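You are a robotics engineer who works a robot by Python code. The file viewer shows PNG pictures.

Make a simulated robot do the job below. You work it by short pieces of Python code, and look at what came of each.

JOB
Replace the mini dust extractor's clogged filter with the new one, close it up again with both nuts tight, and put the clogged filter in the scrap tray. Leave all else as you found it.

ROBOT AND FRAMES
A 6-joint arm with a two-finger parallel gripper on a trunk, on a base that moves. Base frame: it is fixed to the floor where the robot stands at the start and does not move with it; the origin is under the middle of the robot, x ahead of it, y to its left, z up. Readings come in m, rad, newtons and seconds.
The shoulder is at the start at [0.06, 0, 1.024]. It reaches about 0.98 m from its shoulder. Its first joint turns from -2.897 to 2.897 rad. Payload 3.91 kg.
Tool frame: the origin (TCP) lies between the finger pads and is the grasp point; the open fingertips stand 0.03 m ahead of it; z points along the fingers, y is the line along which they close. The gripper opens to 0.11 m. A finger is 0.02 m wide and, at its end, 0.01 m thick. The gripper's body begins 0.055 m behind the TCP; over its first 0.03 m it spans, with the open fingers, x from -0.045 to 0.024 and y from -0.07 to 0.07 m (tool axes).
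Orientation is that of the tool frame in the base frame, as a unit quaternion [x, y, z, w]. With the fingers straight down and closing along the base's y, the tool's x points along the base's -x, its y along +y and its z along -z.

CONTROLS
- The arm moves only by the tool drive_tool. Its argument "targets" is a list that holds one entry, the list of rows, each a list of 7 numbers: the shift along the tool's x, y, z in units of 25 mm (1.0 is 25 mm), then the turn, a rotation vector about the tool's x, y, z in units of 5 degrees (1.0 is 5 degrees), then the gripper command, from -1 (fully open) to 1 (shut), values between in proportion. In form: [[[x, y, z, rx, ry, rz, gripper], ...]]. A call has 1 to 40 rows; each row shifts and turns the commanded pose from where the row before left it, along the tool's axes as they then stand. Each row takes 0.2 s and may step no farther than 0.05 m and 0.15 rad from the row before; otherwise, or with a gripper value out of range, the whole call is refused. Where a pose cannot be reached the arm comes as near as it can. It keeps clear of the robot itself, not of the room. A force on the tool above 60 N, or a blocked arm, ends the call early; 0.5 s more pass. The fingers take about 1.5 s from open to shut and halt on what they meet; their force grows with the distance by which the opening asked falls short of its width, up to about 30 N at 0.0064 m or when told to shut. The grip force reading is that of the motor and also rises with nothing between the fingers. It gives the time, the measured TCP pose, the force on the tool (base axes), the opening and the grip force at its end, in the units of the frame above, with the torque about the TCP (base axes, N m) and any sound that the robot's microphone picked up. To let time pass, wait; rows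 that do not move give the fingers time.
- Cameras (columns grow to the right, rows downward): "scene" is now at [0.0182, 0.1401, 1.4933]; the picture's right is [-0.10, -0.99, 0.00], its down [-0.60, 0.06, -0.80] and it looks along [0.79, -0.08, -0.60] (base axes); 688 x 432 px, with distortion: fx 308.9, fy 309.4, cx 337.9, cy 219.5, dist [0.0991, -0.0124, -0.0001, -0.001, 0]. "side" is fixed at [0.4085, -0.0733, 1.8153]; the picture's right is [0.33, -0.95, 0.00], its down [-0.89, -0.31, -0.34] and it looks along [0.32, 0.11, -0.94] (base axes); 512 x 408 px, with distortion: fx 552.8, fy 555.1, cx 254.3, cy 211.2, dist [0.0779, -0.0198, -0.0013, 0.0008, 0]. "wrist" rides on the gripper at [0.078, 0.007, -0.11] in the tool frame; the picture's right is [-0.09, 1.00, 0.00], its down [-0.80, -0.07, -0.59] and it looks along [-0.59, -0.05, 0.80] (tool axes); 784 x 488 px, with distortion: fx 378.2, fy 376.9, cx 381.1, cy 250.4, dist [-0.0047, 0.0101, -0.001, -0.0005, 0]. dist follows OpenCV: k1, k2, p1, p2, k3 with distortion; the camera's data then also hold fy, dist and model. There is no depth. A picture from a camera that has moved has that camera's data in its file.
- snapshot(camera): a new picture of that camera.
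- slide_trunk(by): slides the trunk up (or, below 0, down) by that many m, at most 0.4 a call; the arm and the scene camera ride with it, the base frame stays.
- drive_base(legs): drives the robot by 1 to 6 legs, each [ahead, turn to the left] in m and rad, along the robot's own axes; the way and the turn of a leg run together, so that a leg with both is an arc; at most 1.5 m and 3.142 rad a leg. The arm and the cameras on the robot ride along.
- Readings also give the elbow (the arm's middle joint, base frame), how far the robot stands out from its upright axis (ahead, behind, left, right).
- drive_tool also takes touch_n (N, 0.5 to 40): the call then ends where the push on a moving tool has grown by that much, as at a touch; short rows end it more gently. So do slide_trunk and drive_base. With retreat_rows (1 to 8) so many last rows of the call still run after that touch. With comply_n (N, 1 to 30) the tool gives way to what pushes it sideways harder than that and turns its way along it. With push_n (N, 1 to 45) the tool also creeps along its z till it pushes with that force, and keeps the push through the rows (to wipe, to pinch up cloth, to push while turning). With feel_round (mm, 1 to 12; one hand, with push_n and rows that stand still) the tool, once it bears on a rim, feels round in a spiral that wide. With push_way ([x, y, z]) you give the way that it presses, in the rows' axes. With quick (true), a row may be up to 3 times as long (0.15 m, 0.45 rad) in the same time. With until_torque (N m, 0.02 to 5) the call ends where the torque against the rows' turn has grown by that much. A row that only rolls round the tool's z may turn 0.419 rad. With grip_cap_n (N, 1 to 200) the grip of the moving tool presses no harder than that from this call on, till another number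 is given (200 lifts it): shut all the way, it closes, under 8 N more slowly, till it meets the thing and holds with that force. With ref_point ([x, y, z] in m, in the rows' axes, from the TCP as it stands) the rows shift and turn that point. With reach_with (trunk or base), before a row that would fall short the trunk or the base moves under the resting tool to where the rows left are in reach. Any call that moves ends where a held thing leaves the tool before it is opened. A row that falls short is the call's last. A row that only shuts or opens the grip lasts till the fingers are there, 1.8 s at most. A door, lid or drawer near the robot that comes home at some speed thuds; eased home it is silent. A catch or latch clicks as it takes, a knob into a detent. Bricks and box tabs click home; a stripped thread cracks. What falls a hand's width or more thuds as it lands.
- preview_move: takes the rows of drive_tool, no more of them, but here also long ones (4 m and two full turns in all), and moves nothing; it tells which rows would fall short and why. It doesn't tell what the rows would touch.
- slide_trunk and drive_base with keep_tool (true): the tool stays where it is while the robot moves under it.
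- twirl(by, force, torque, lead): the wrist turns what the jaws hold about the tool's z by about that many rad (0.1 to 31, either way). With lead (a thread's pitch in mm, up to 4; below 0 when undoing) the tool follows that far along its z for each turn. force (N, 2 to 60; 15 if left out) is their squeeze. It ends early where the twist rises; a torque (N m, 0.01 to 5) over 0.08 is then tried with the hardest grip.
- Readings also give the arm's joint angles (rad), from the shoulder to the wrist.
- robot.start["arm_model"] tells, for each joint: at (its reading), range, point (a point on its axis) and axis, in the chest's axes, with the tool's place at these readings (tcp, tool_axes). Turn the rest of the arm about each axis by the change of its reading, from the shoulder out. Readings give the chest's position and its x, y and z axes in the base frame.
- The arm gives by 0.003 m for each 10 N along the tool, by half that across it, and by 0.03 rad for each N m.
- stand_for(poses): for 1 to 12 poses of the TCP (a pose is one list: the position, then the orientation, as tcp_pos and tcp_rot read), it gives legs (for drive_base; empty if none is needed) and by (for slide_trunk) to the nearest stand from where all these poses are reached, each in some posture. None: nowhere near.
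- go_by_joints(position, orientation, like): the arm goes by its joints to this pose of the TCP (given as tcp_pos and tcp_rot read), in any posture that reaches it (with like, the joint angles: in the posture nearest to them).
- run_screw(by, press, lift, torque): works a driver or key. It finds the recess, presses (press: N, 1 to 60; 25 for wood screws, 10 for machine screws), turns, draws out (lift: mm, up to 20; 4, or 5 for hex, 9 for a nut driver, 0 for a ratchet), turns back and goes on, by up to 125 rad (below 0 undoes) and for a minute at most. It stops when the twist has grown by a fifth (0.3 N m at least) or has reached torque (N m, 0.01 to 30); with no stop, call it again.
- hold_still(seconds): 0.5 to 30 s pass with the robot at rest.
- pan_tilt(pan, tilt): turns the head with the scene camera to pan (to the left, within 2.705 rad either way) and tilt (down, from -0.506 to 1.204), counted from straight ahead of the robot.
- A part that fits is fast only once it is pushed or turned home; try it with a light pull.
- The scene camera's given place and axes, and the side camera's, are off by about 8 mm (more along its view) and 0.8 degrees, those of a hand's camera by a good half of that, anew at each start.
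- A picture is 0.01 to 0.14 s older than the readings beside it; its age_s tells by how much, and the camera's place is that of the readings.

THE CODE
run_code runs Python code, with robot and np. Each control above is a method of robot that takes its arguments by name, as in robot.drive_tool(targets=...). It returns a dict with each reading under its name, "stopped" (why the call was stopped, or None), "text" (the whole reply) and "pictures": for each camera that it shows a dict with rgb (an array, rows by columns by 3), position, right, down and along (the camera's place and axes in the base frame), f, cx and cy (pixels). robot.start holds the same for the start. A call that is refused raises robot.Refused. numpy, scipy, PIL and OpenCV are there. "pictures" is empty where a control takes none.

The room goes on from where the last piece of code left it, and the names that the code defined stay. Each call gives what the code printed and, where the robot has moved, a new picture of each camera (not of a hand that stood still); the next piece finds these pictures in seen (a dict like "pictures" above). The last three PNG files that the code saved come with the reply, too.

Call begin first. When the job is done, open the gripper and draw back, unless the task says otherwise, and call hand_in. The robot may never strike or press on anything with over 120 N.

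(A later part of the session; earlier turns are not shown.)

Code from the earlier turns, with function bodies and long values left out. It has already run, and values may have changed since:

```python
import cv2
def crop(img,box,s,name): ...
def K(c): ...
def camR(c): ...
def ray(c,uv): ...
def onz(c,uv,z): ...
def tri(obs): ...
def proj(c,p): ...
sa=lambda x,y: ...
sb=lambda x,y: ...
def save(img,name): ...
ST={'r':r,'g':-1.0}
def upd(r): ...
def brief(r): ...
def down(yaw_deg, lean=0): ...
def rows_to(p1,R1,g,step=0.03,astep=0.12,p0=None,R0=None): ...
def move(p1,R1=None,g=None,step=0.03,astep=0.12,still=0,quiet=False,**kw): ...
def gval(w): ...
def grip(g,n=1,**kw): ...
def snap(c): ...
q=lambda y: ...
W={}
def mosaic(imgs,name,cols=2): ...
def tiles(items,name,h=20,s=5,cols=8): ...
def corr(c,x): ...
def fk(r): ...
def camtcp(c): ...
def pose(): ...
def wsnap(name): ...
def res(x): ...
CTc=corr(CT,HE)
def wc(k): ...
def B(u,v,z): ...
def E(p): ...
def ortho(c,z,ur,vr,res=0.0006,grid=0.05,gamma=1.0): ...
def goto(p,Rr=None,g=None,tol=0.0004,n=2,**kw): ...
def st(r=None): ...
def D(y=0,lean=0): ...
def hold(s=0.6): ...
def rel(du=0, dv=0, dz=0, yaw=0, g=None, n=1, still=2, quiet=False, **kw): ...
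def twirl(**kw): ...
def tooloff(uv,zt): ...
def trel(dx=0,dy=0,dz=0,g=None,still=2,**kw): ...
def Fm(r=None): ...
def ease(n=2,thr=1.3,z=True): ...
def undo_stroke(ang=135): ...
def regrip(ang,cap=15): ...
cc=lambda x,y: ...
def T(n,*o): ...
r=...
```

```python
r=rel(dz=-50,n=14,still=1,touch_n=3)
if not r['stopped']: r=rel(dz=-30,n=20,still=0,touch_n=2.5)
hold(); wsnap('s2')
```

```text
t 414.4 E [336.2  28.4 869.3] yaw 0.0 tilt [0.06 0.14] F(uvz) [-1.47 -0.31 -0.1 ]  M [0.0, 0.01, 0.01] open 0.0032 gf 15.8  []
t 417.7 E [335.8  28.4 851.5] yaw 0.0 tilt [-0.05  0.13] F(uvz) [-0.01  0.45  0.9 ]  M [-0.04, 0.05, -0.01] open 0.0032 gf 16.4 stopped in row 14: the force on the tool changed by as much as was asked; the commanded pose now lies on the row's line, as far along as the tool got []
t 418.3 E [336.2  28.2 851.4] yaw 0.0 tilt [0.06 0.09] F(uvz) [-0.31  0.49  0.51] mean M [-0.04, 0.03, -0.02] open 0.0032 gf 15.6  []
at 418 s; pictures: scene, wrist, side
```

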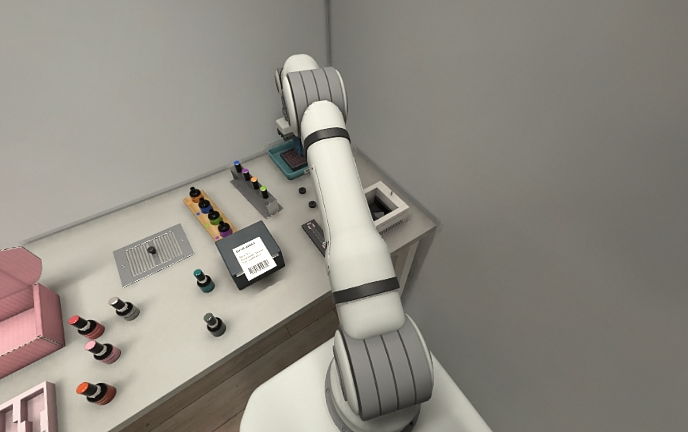

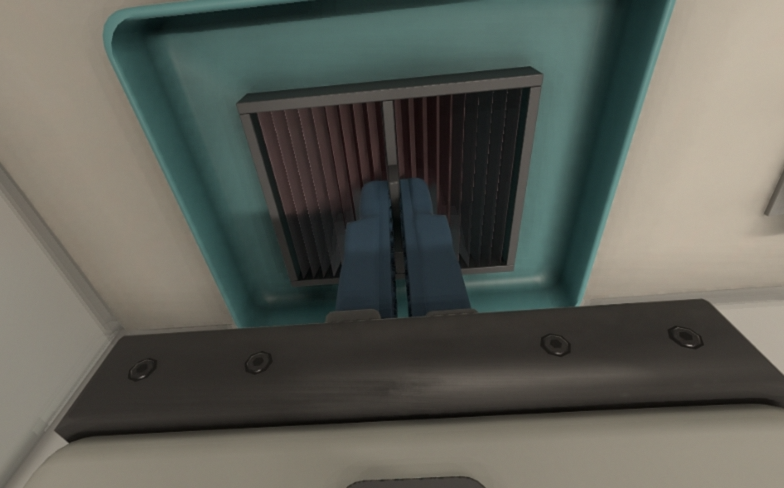

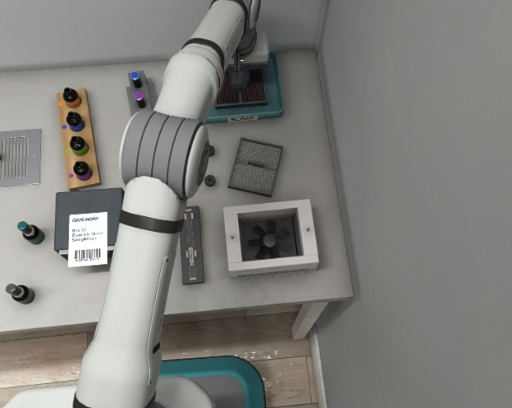

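```python
r=rel(g=gval(0.024),still=4)
rel(dz=25,n=4,quiet=True); rel(dz=50,n=3); wsnap('s3')
move(B(0.17,0.01,0.94),D(0),quiet=True)
goto(B(0.16,0.01,0.92),D(-18.4),n=0); wsnap('g0')
goto(B(0.16,0.01,0.92),D(-108.4),n=0); wsnap('g1')
save(W['s3']['rgb'],'a.png')
crop(W['g0']['rgb'],(150,0,630,330),2.8,'b.png');crop(W['g1']['rgb'],(150,0,630,330),2.8,'c.png')
```

```text
t 419.9 E [335.9  28.3 850.3] yaw 0.0 tilt [-0.11  0.15] F(uvz) [-0.26 -0.02  0.08] mean M [-0.01, 0.01, 0.0] open 0.0241 gf 0.0  []
t 422.3 E [335.5  27.7 926.7] yaw -0.0 tilt [0.05 0.1 ] F(uvz) [-0.26 -0.34  0.5 ] mean M [0.03, 0.02, -0.02] open 0.0241 gf 0.0  []
t 425.0 E [160.1   9.4 918.8] yaw -18.7 tilt [-0.05  0.12] F(uvz) [-0.04 -0.09 -0.2 ]  M [-0.04, 0.02, 0.01] open 0.0241 gf 0.1  []
t 428.4 E [160.2   9.3 920.4] yaw -108.6 tilt [-0.38 -0.06] F(uvz) [0.26 0.32 0.3 ]  M [0.0, 0.03, 0.03] open 0.0241 gf 0.0  []
at 428 s; pictures: scene, wrist, side, a.png, b.png, c.png
```

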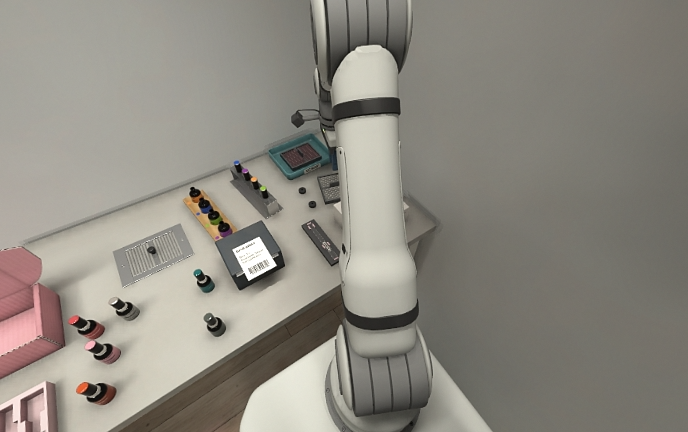

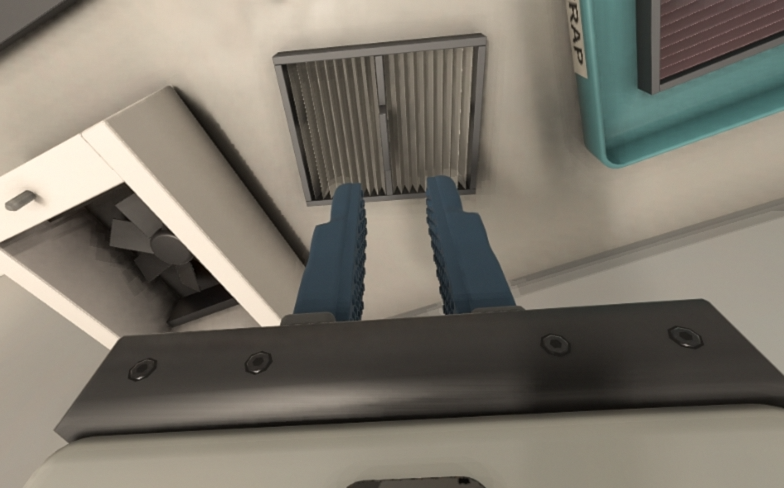

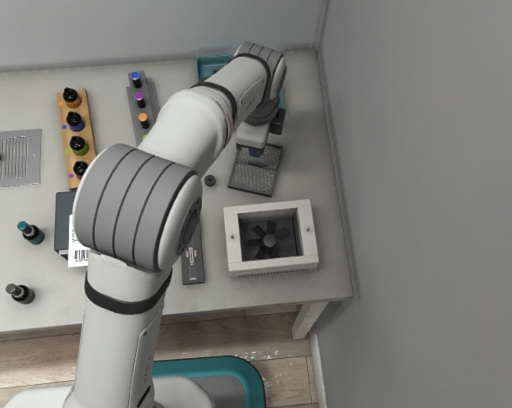

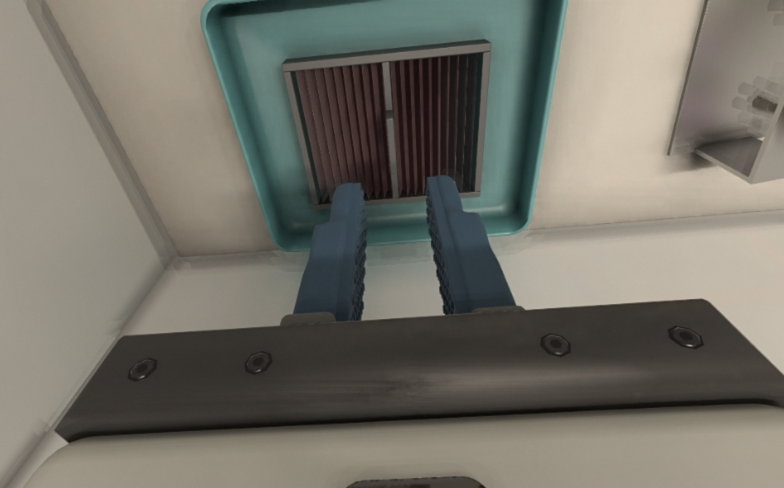

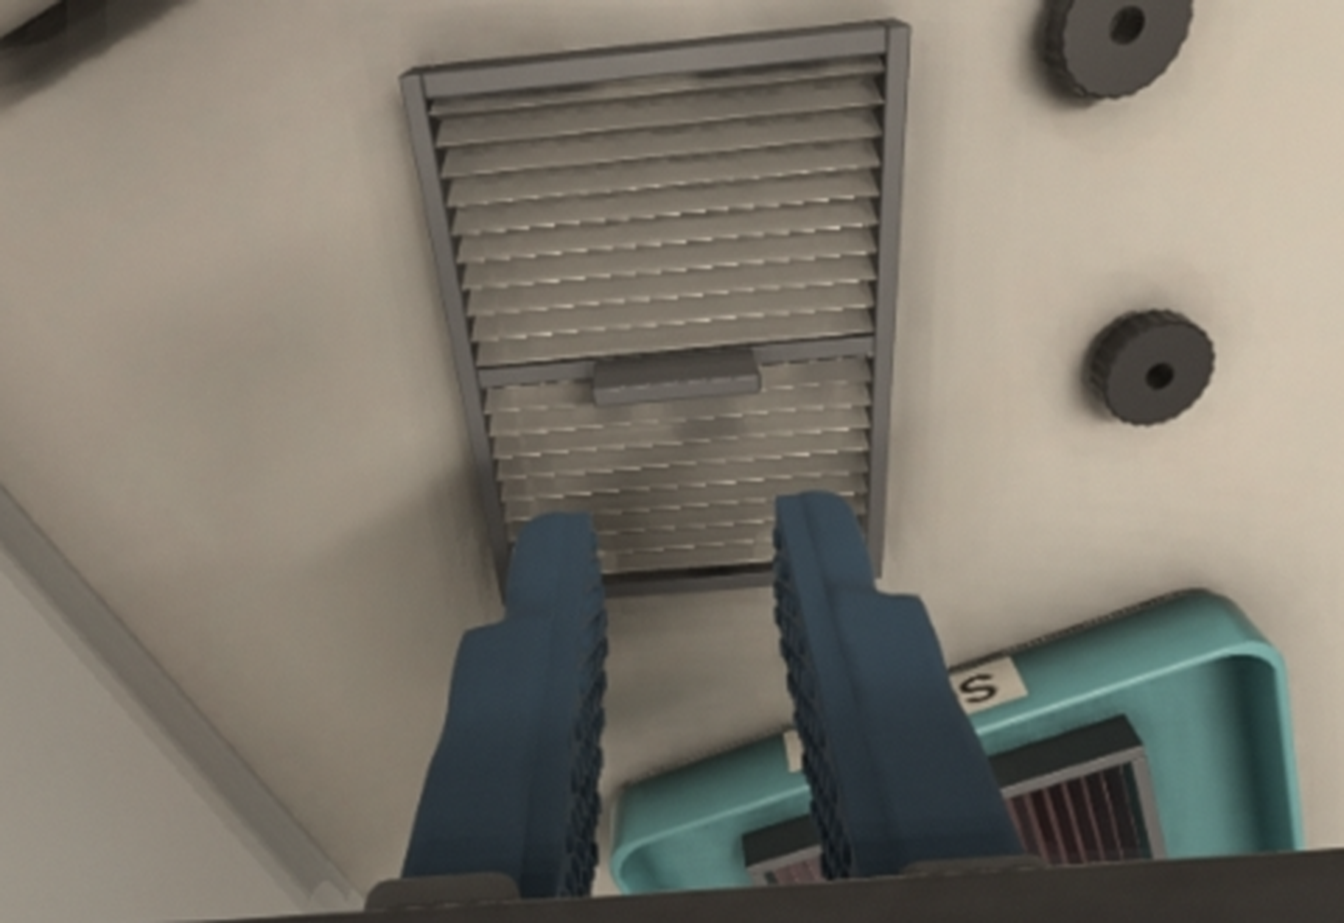

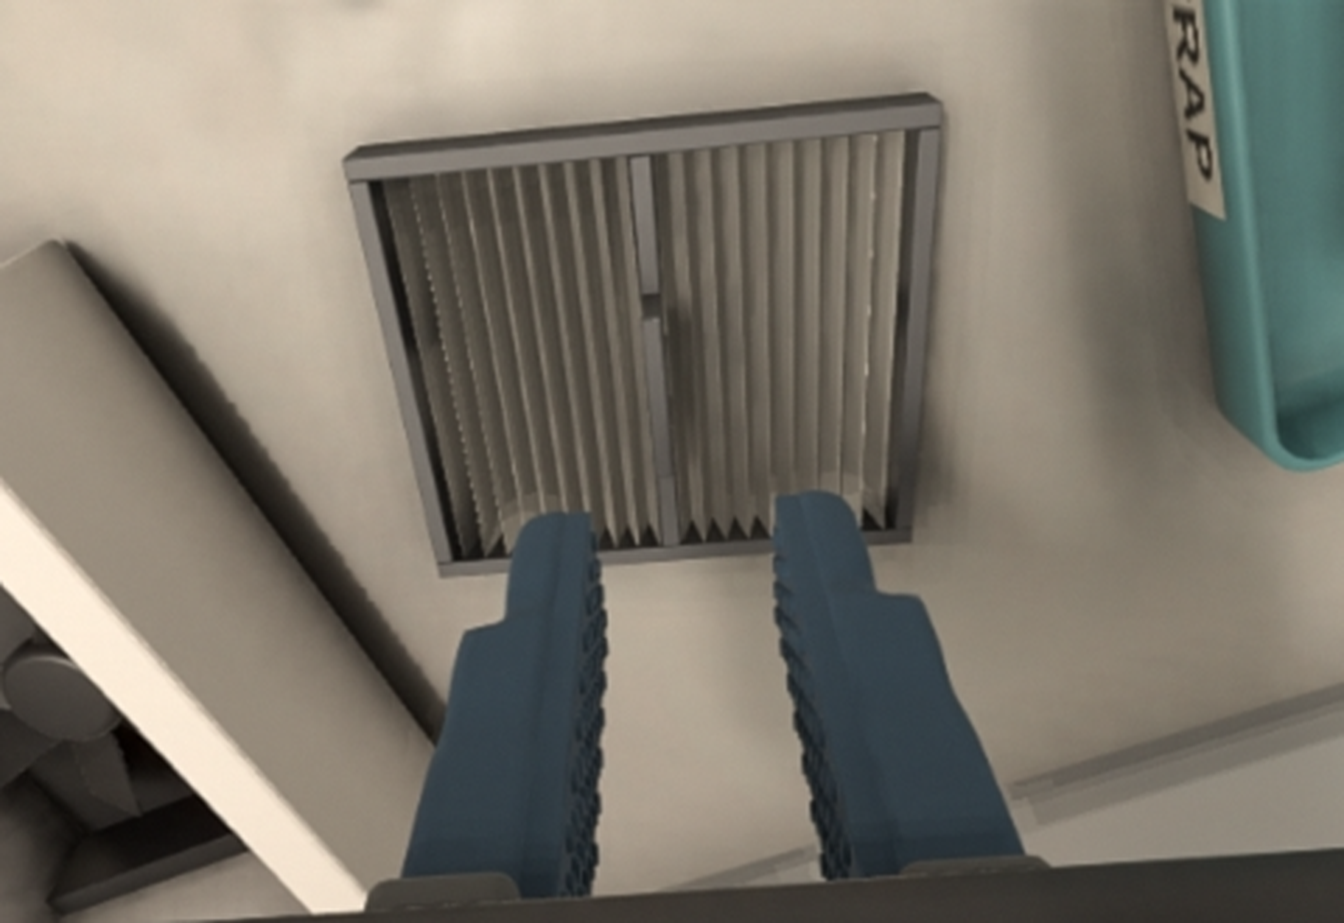

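```python
a=T('near -v',('g0',cc(402,78)),('g1',cc(439,576)))
b=T('near +v',('g0',cc(908,27)),('g1',cc(343,161)))
t1=T('tab +v near',('g0',cc(761,378)),('g1',cc(643,318)))
t2=T('tab -v far',('g0',cc(595,405)),('g1',cc(674,476)))
zt=(a[2]+b[2])/2
cs=np.array([E(onz(wc('g1'),cc(*q),zt)) for q in[(343,161),(942,102),(911,541),(439,576)]])*1000; print(cs.round(1),cs.mean(0))
d=(cs[1]-cs[0]+cs[2]-cs[3])/2; print(np.linalg.norm(d),np.degrees(np.arctan2(d[1],d[0])))
d2=(cs[0]-cs[3]+cs[1]-cs[2])/2; print(np.linalg.norm(d2),np.degrees(np.arctan2(d2[1],d2[0])))
```

```text
near -v [ 91.7 -12.4 814.2] [0.0007, 0.0007]
near +v [119.7  69.6 813.2] [0.0007, 0.0007]
tab +v near [160.4  26.6 829.5] [0.0006, 0.0006]
tab -v far [153.1  -4.7 828.2] [0.0003, 0.0003]
[[119.6  70.3 813.7]
 [221.5  35.9 813.7]
 [193.4 -46.6 813.7]
 [ 91.2 -12.  813.7]] [156.4233  11.8929 813.7167]
107.71744509428379 -18.69696162312679
87.070687444163 71.11035467201884
at 428 s; pictures: none, as the robot has not moved
```

```python
goto(B(0.1564,0.0116,0.87),D(-108.8),n=1,step=0.01)
goto(B(0.1564,0.0116,0.8472),D(-108.8),step=0.004,touch_n=3,n=1); wsnap('g2')
r=grip(1.0,grip_cap_n=20); hold(1.0); print(ease()); wsnap('g3'); FIL1=pose()
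rel(dz=10,n=4,quiet=True); rel(dz=95,n=6); wsnap('g4')
tiles([(k,W[k]['rgb'],(396,212)) for k in('g2','g3')],'a.png',h=70,s=5,cols=2)
```

```text
t 430.5 E [156.   11.5 870.1] yaw -109.0 tilt [ 0.03 -0.4 ] F(uvz) [-0.39 -0.59 -0.2 ]  M [-0.01, 0.03, 0.03] open 0.0241 gf 0.0  []
t 433.1 E [155.8  11.6 847.4] yaw -108.5 tilt [0.24 0.01] F(uvz) [-0.09  0.04  0.4 ]  M [-0.01, 0.01, -0.01] open 0.0241 gf 0.0  []
t 434.3 pos [0.8361, 0.0769, 0.8477] rot [0.666, 0.746, 0.001, 0.001] F [0.4, 0.1, 0.1] M [0.03, 0.06, 0.0] open 0.0032 gf 29.8 stopped None
    ['mean force: [0.36, 0.2, 0.21]', "joints allow a turn about the tool's z of: [1.571, -4.363]"]
t 435.3 E [156.6  12.4 847.6] yaw -108.5 tilt [0.23 0.01] F(uvz) [-0.12  0.12  0.77] mean M [-0.01, 0.01, 0.0] open 0.0033 gf 18.6  []
[-0.1199  0.1217  0.77  ]
t 438.3 E [157.2  11.  953.6] yaw -108.4 tilt [0.23 0.04] F(uvz) [-0.09  0.19  0.28] mean M [0.03, 0.01, -0.01] open 0.0033 gf 18.4  []
at 438 s; pictures: scene, wrist, side, a.png
```

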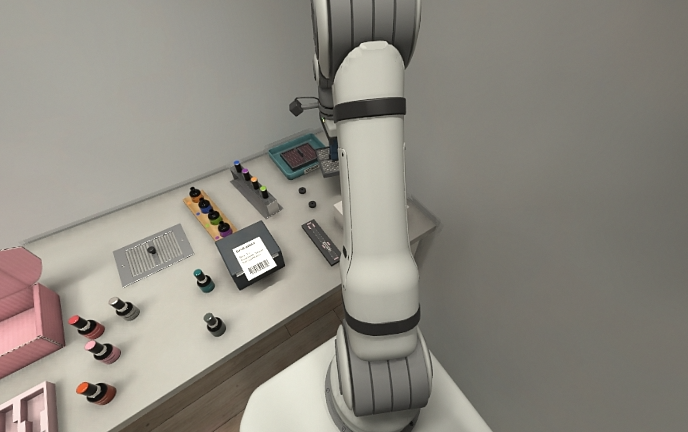

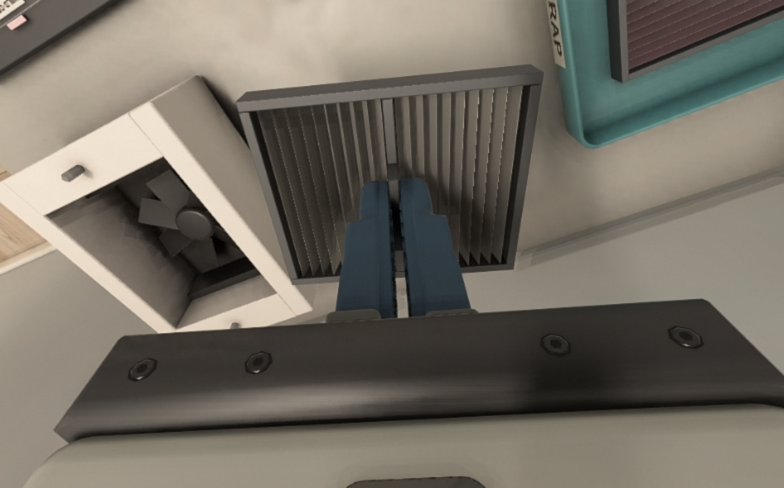

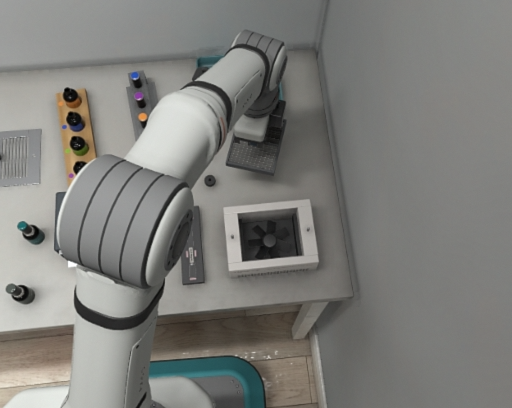

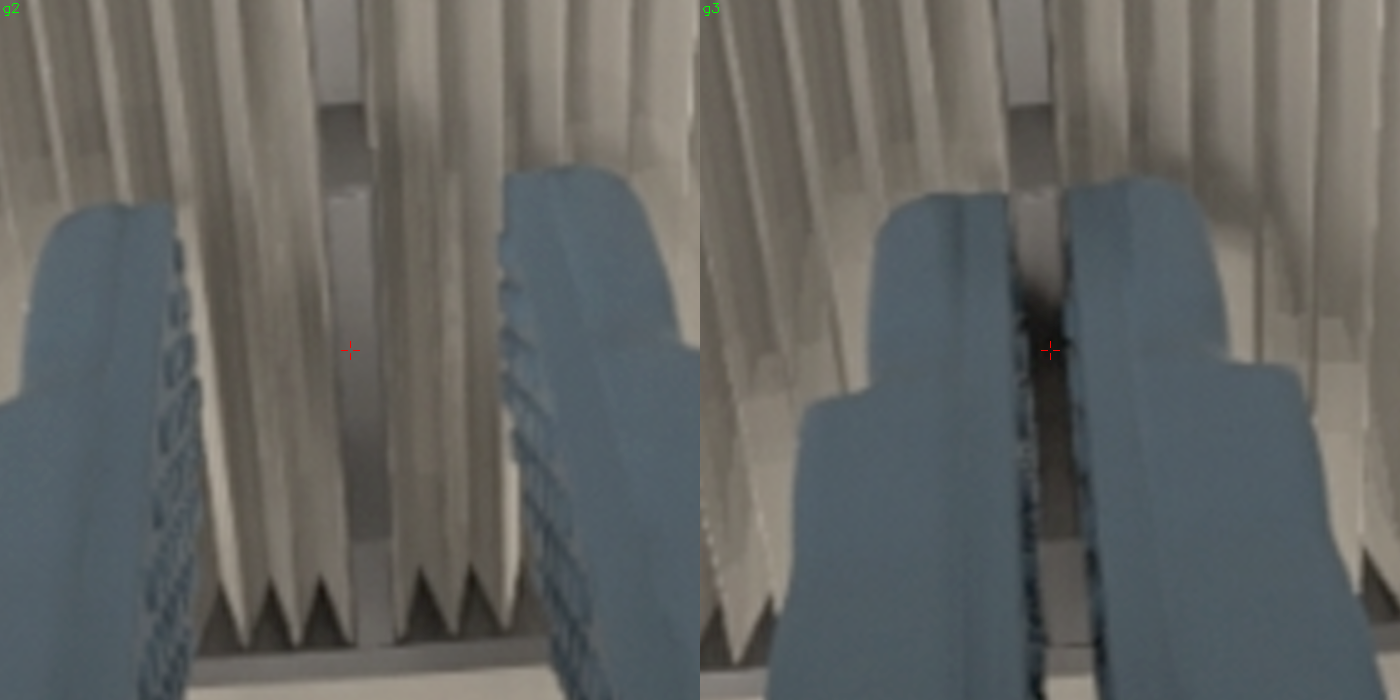

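```python
def tortho(img,zt,xr=(-0.07,0.07),yr=(-0.09,0.09),res=0.0002,grid=0.01,rect=None,gamma=0.8):
    xs=np.arange(xr[0],xr[1],res); ys=np.arange(yr[1],yr[0],-res)
    Y,X=np.meshgrid(ys,xs); Pw=np.stack([X,Y,np.full_like(X,zt)],-1)
    uv=proj(CTc,Pw.reshape(-1,3)).reshape(*X.shape,2).astype(np.float32)
    im=cv2.remap(np.asarray(img).astype(np.uint8),uv[...,0],uv[...,1],cv2.INTER_CUBIC); im=(255*(im/255.)**gamma).astype(np.uint8)
    if rect is not None:
        ov=im.copy()
        for hx,hy in rect:
            cv2.rectangle(ov,(int(round((yr[1]-hy)/res)),int(round((-hx-xr[0])/res))),(int(round((yr[1]+hy)/res)),int(round((hx-xr[0])/res))),(0,255,0),1)
        im=cv2.addWeighted(im,.5,ov,.5,0)
    return im
move(B(0.10,0.01,0.955),D(0.3),astep=0.1,quiet=True)
move(B(-0.002,0.0008,0.955),D(0.3),step=0.02,quiet=True)
goto(B(-0.002,0.0008,0.922),D(0.3),step=0.006,n=1,touch_n=3); wsnap('g5')
z=pose()[0][2]
save(np.hstack([tortho(W['g5']['rgb'],0.0335,rect=[(0.0435,0.054)]),tortho(W['g5']['rgb'],z-0.865,rect=[(0.0453,0.0555),(0.06,0.08),(0,0.068)])]),'a.png')
save(np.hstack([tortho(W['f3']['rgb'],0.033,rect=[(0.0435,0.054)]),tortho(W['f3']['rgb'],0.8812-0.865,rect=[(0.0453,0.0555),(0.06,0.08),(0,0.068)])]),'b.png')
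```

```text
t 446.5 E [ -2.5   0.7 922.2] yaw 0.3 tilt [-0.09 -0.07] F(uvz) [-0.06  0.36  0.2 ]  M [0.01, 0.02, 0.0] open 0.0033 gf 19.1  []
at 447 s; pictures: scene, wrist, side, a.png, b.png
```

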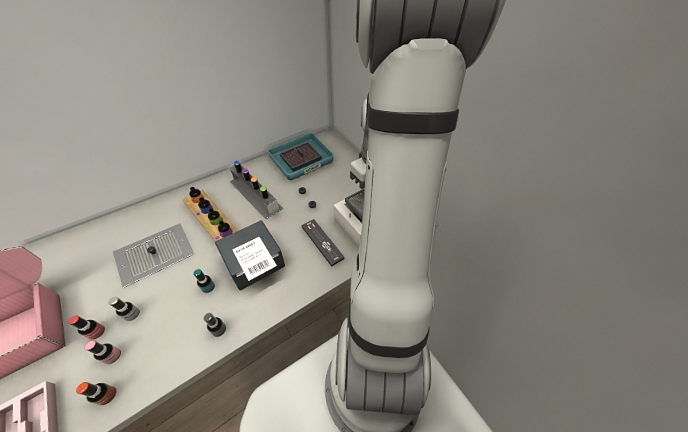

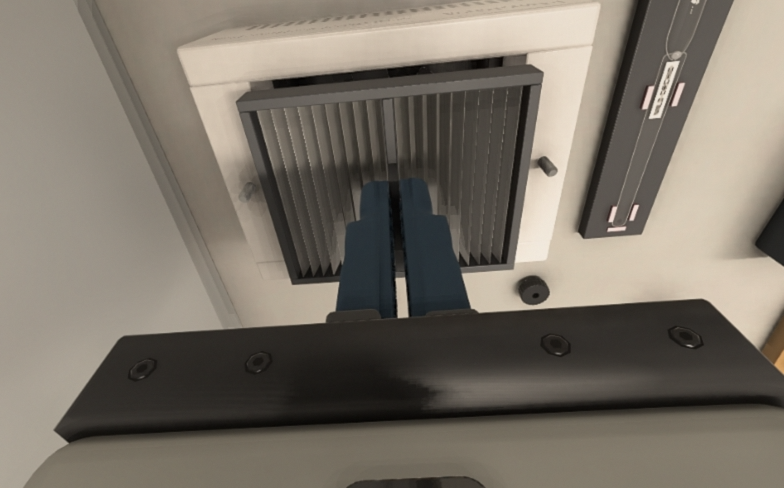

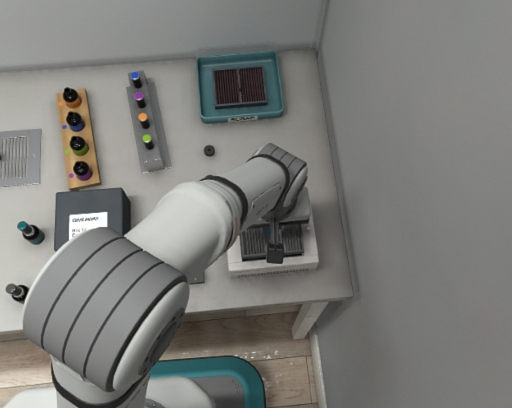

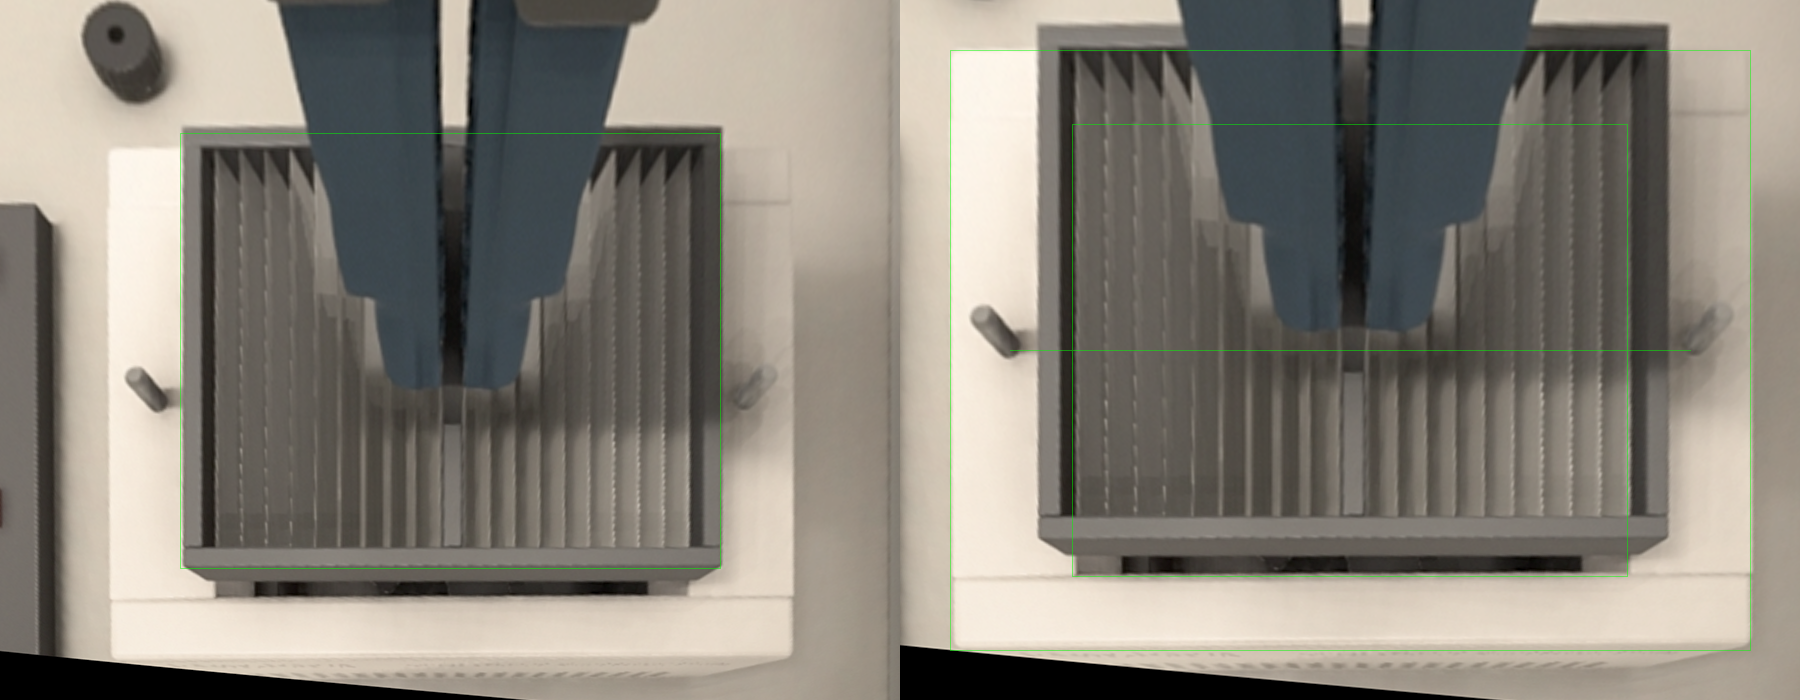

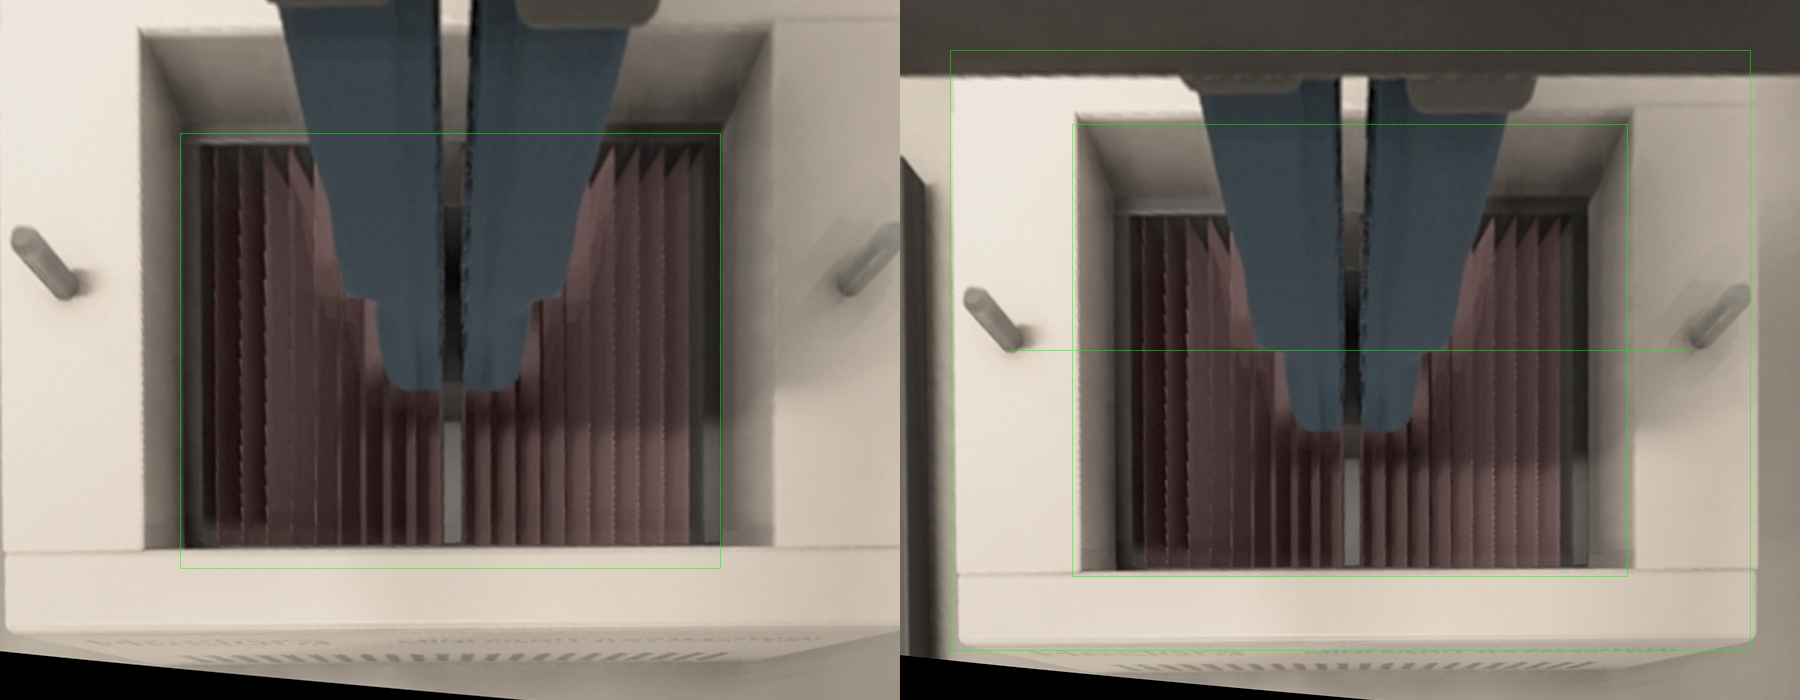

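```python
rel(yaw=0.3,still=1,quiet=True)
r=rel(dz=-14,n=10,still=3,touch_n=3); wsnap('g6')
if not r['stopped']:
    print(ease(z=False)); r=rel(dz=-18,n=12,still=3,touch_n=3)
if not r['stopped']:
    print(ease(z=False)); r=rel(dz=-14,n=14,still=0,touch_n=4)
hold(); wsnap('g7')
save(W['g6']['rgb'],'a.png')
```

```text
t 449.3 E [ -1.3  -0.4 913.5] yaw 0.7 tilt [0.33 0.19] F(uvz) [-0.68 -1.23  0.6 ]  M [-0.05, -0.06, 0.03] open 0.0033 gf 18.6 stopped in row 9: the force on the tool changed by as much as was asked; the commanded pose now lies on the row's line, as far along as the tool got []
t 449.9 E [ -2.9   0.8 912.5] yaw 0.7 tilt [0.15 0.33] F(uvz) [0.25 0.11 0.92] mean M [0.0, 0.03, 0.01] open 0.0033 gf 18.6  []
at 450 s; pictures: scene, wrist, side, a.png
```

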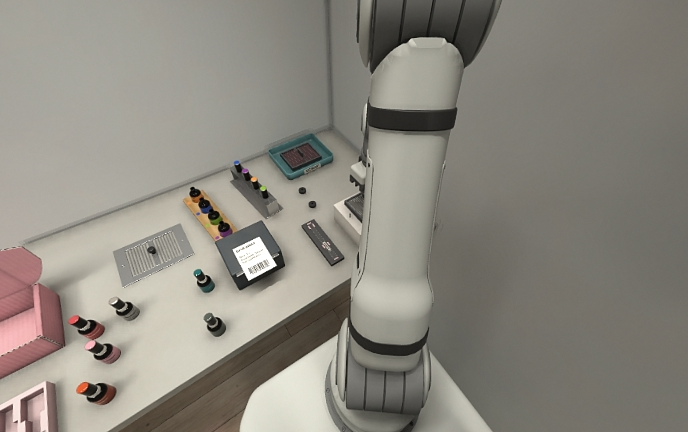

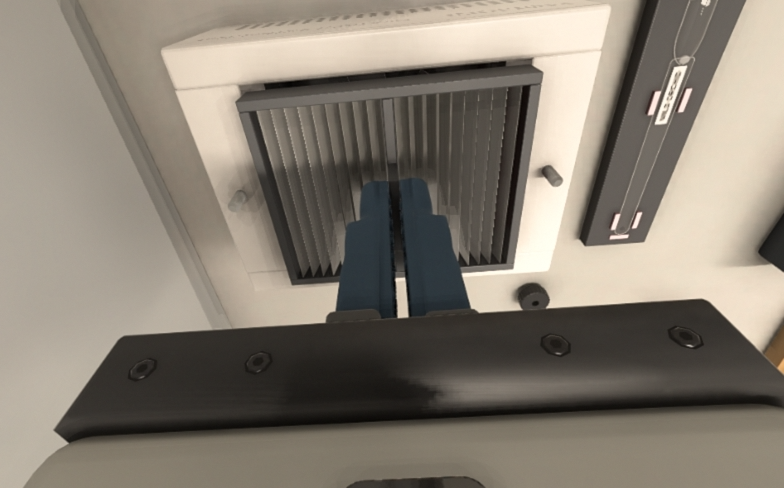

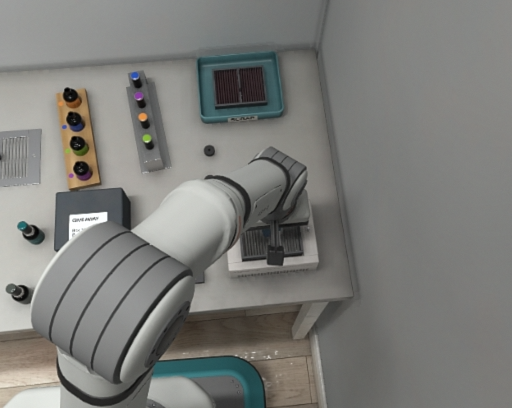

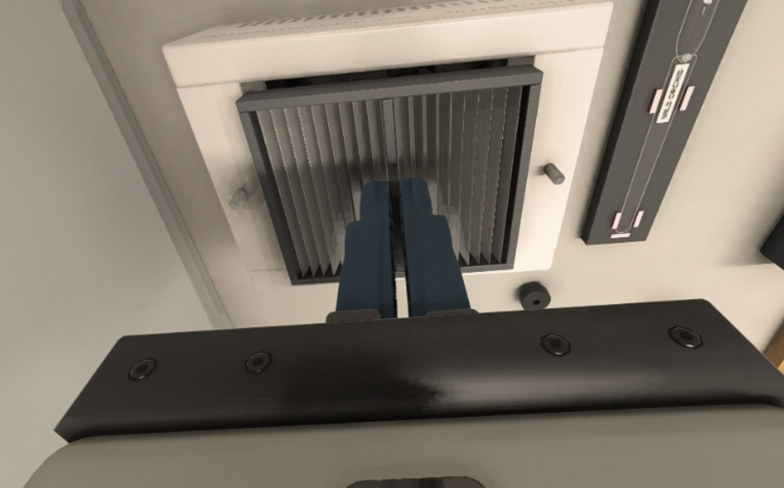

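```python
z=pose()[0][2]
save(np.hstack([tortho(W['g7']['rgb'],0.0335,rect=[(0.0435,0.054)]),tortho(W['g7']['rgb'],z-0.865,rect=[(0.0453,0.0555),(0.06,0.08),(0,0.068)])]),'a.png')
save(np.hstack([tortho(W['g6']['rgb'],0.0335,rect=[(0.0435,0.054)]),tortho(W['g6']['rgb'],0.9135-0.865,rect=[(0.0453,0.0555),(0.06,0.08),(0,0.068)])]),'b.png')
```

```text
at 450 s; pictures: a.png, b.png
```

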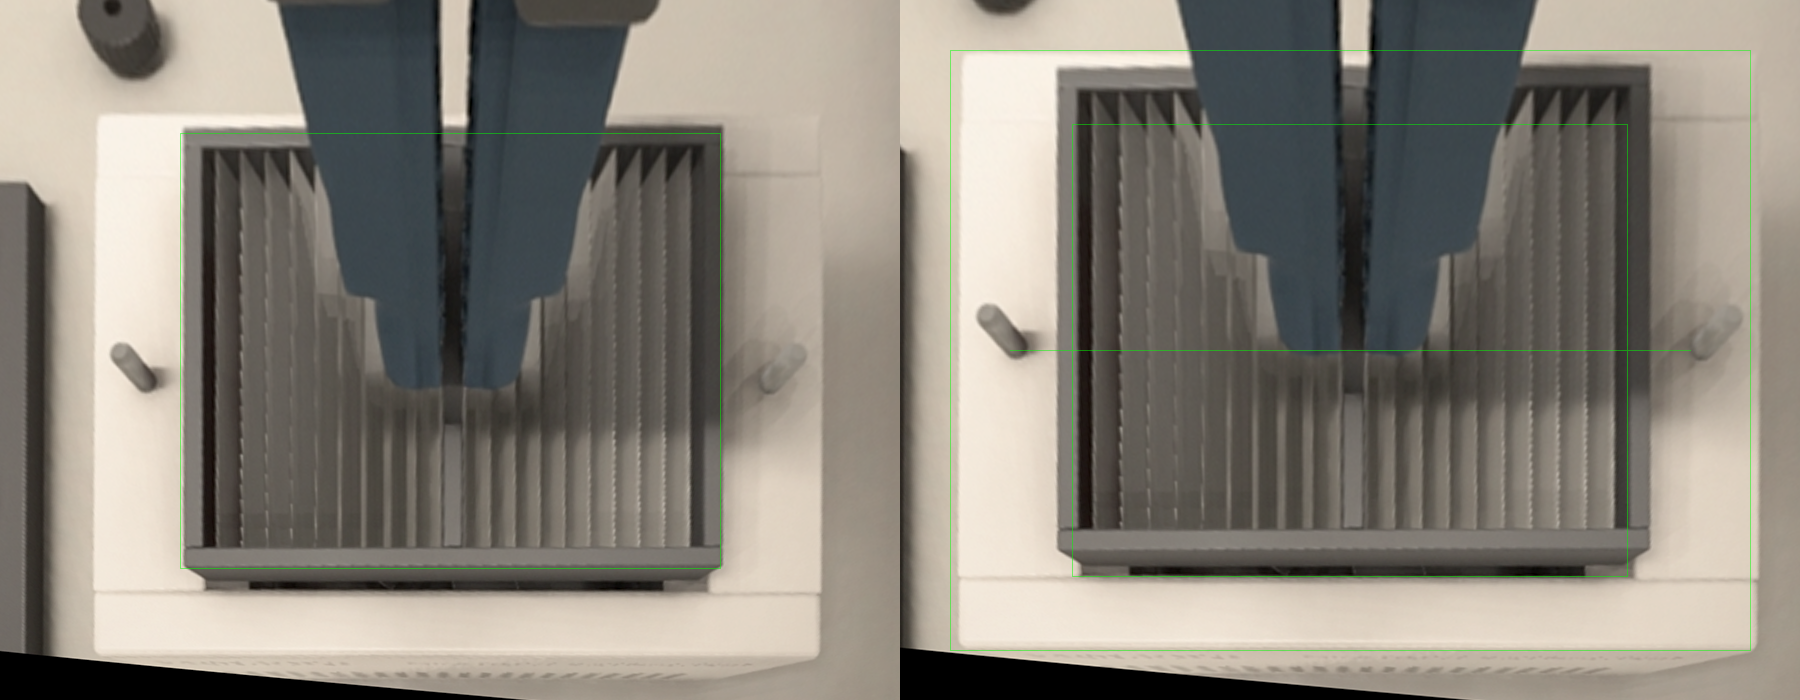

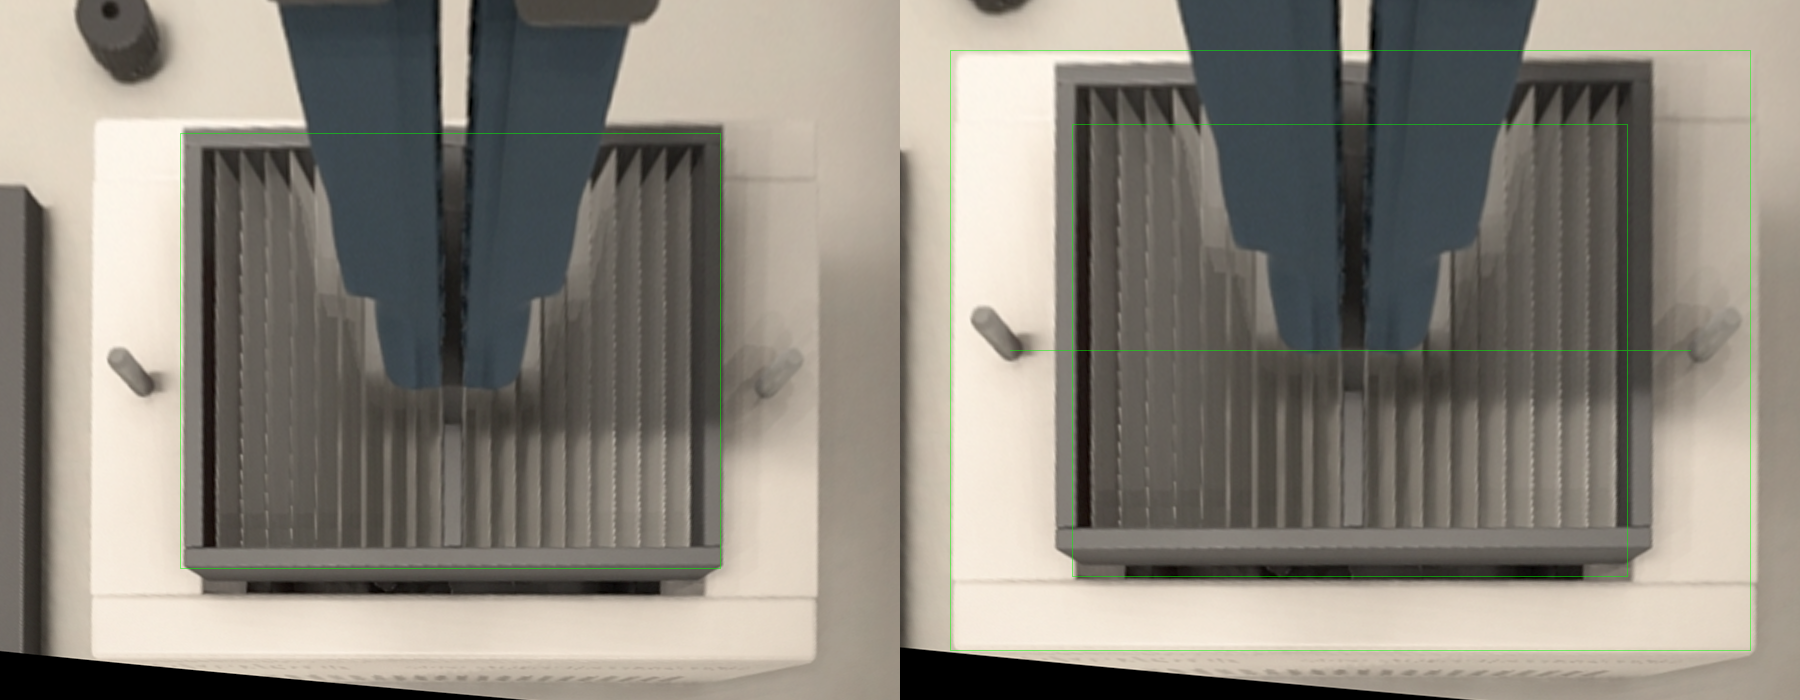

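```python
rel(dz=1.5,still=1,quiet=True)
rel(du=-1.0,dv=-0.7,still=3); wsnap('g8')
z=pose()[0][2]
save(np.hstack([tortho(W['g8']['rgb'],0.0335,rect=[(0.0435,0.054)]),tortho(W['g8']['rgb'],z-0.865,rect=[(0.0453,0.0555),(0.06,0.08),(0,0.068)])]),'a.png')
r=rel(dz=-6,n=8,still=3,touch_n=3); wsnap('g9')
z=pose()[0][2]
save(np.hstack([tortho(W['g9']['rgb'],0.0335,rect=[(0.0435,0.054)]),tortho(W['g9']['rgb'],z-0.865,rect=[(0.0453,0.0555),(0.06,0.08),(0,0.068)])]),'b.png')
```

```text
t 451.3 E [ -4.3  -0.8 914.6] yaw 0.7 tilt [0.19 0.3 ] F(uvz) [ 0.16  0.19 -0.56] mean M [-0.01, 0.04, -0.02] open 0.0033 gf 18.5  []
t 453.7 E [ -2.9  -0.8 909.5] yaw 0.8 tilt [0.19 0.29] F(uvz) [-0.24  0.15  0.  ] mean M [0.01, 0.03, -0.01] open 0.0033 gf 19.0  []
at 454 s; pictures: scene, wrist, side, a.png, b.png
```

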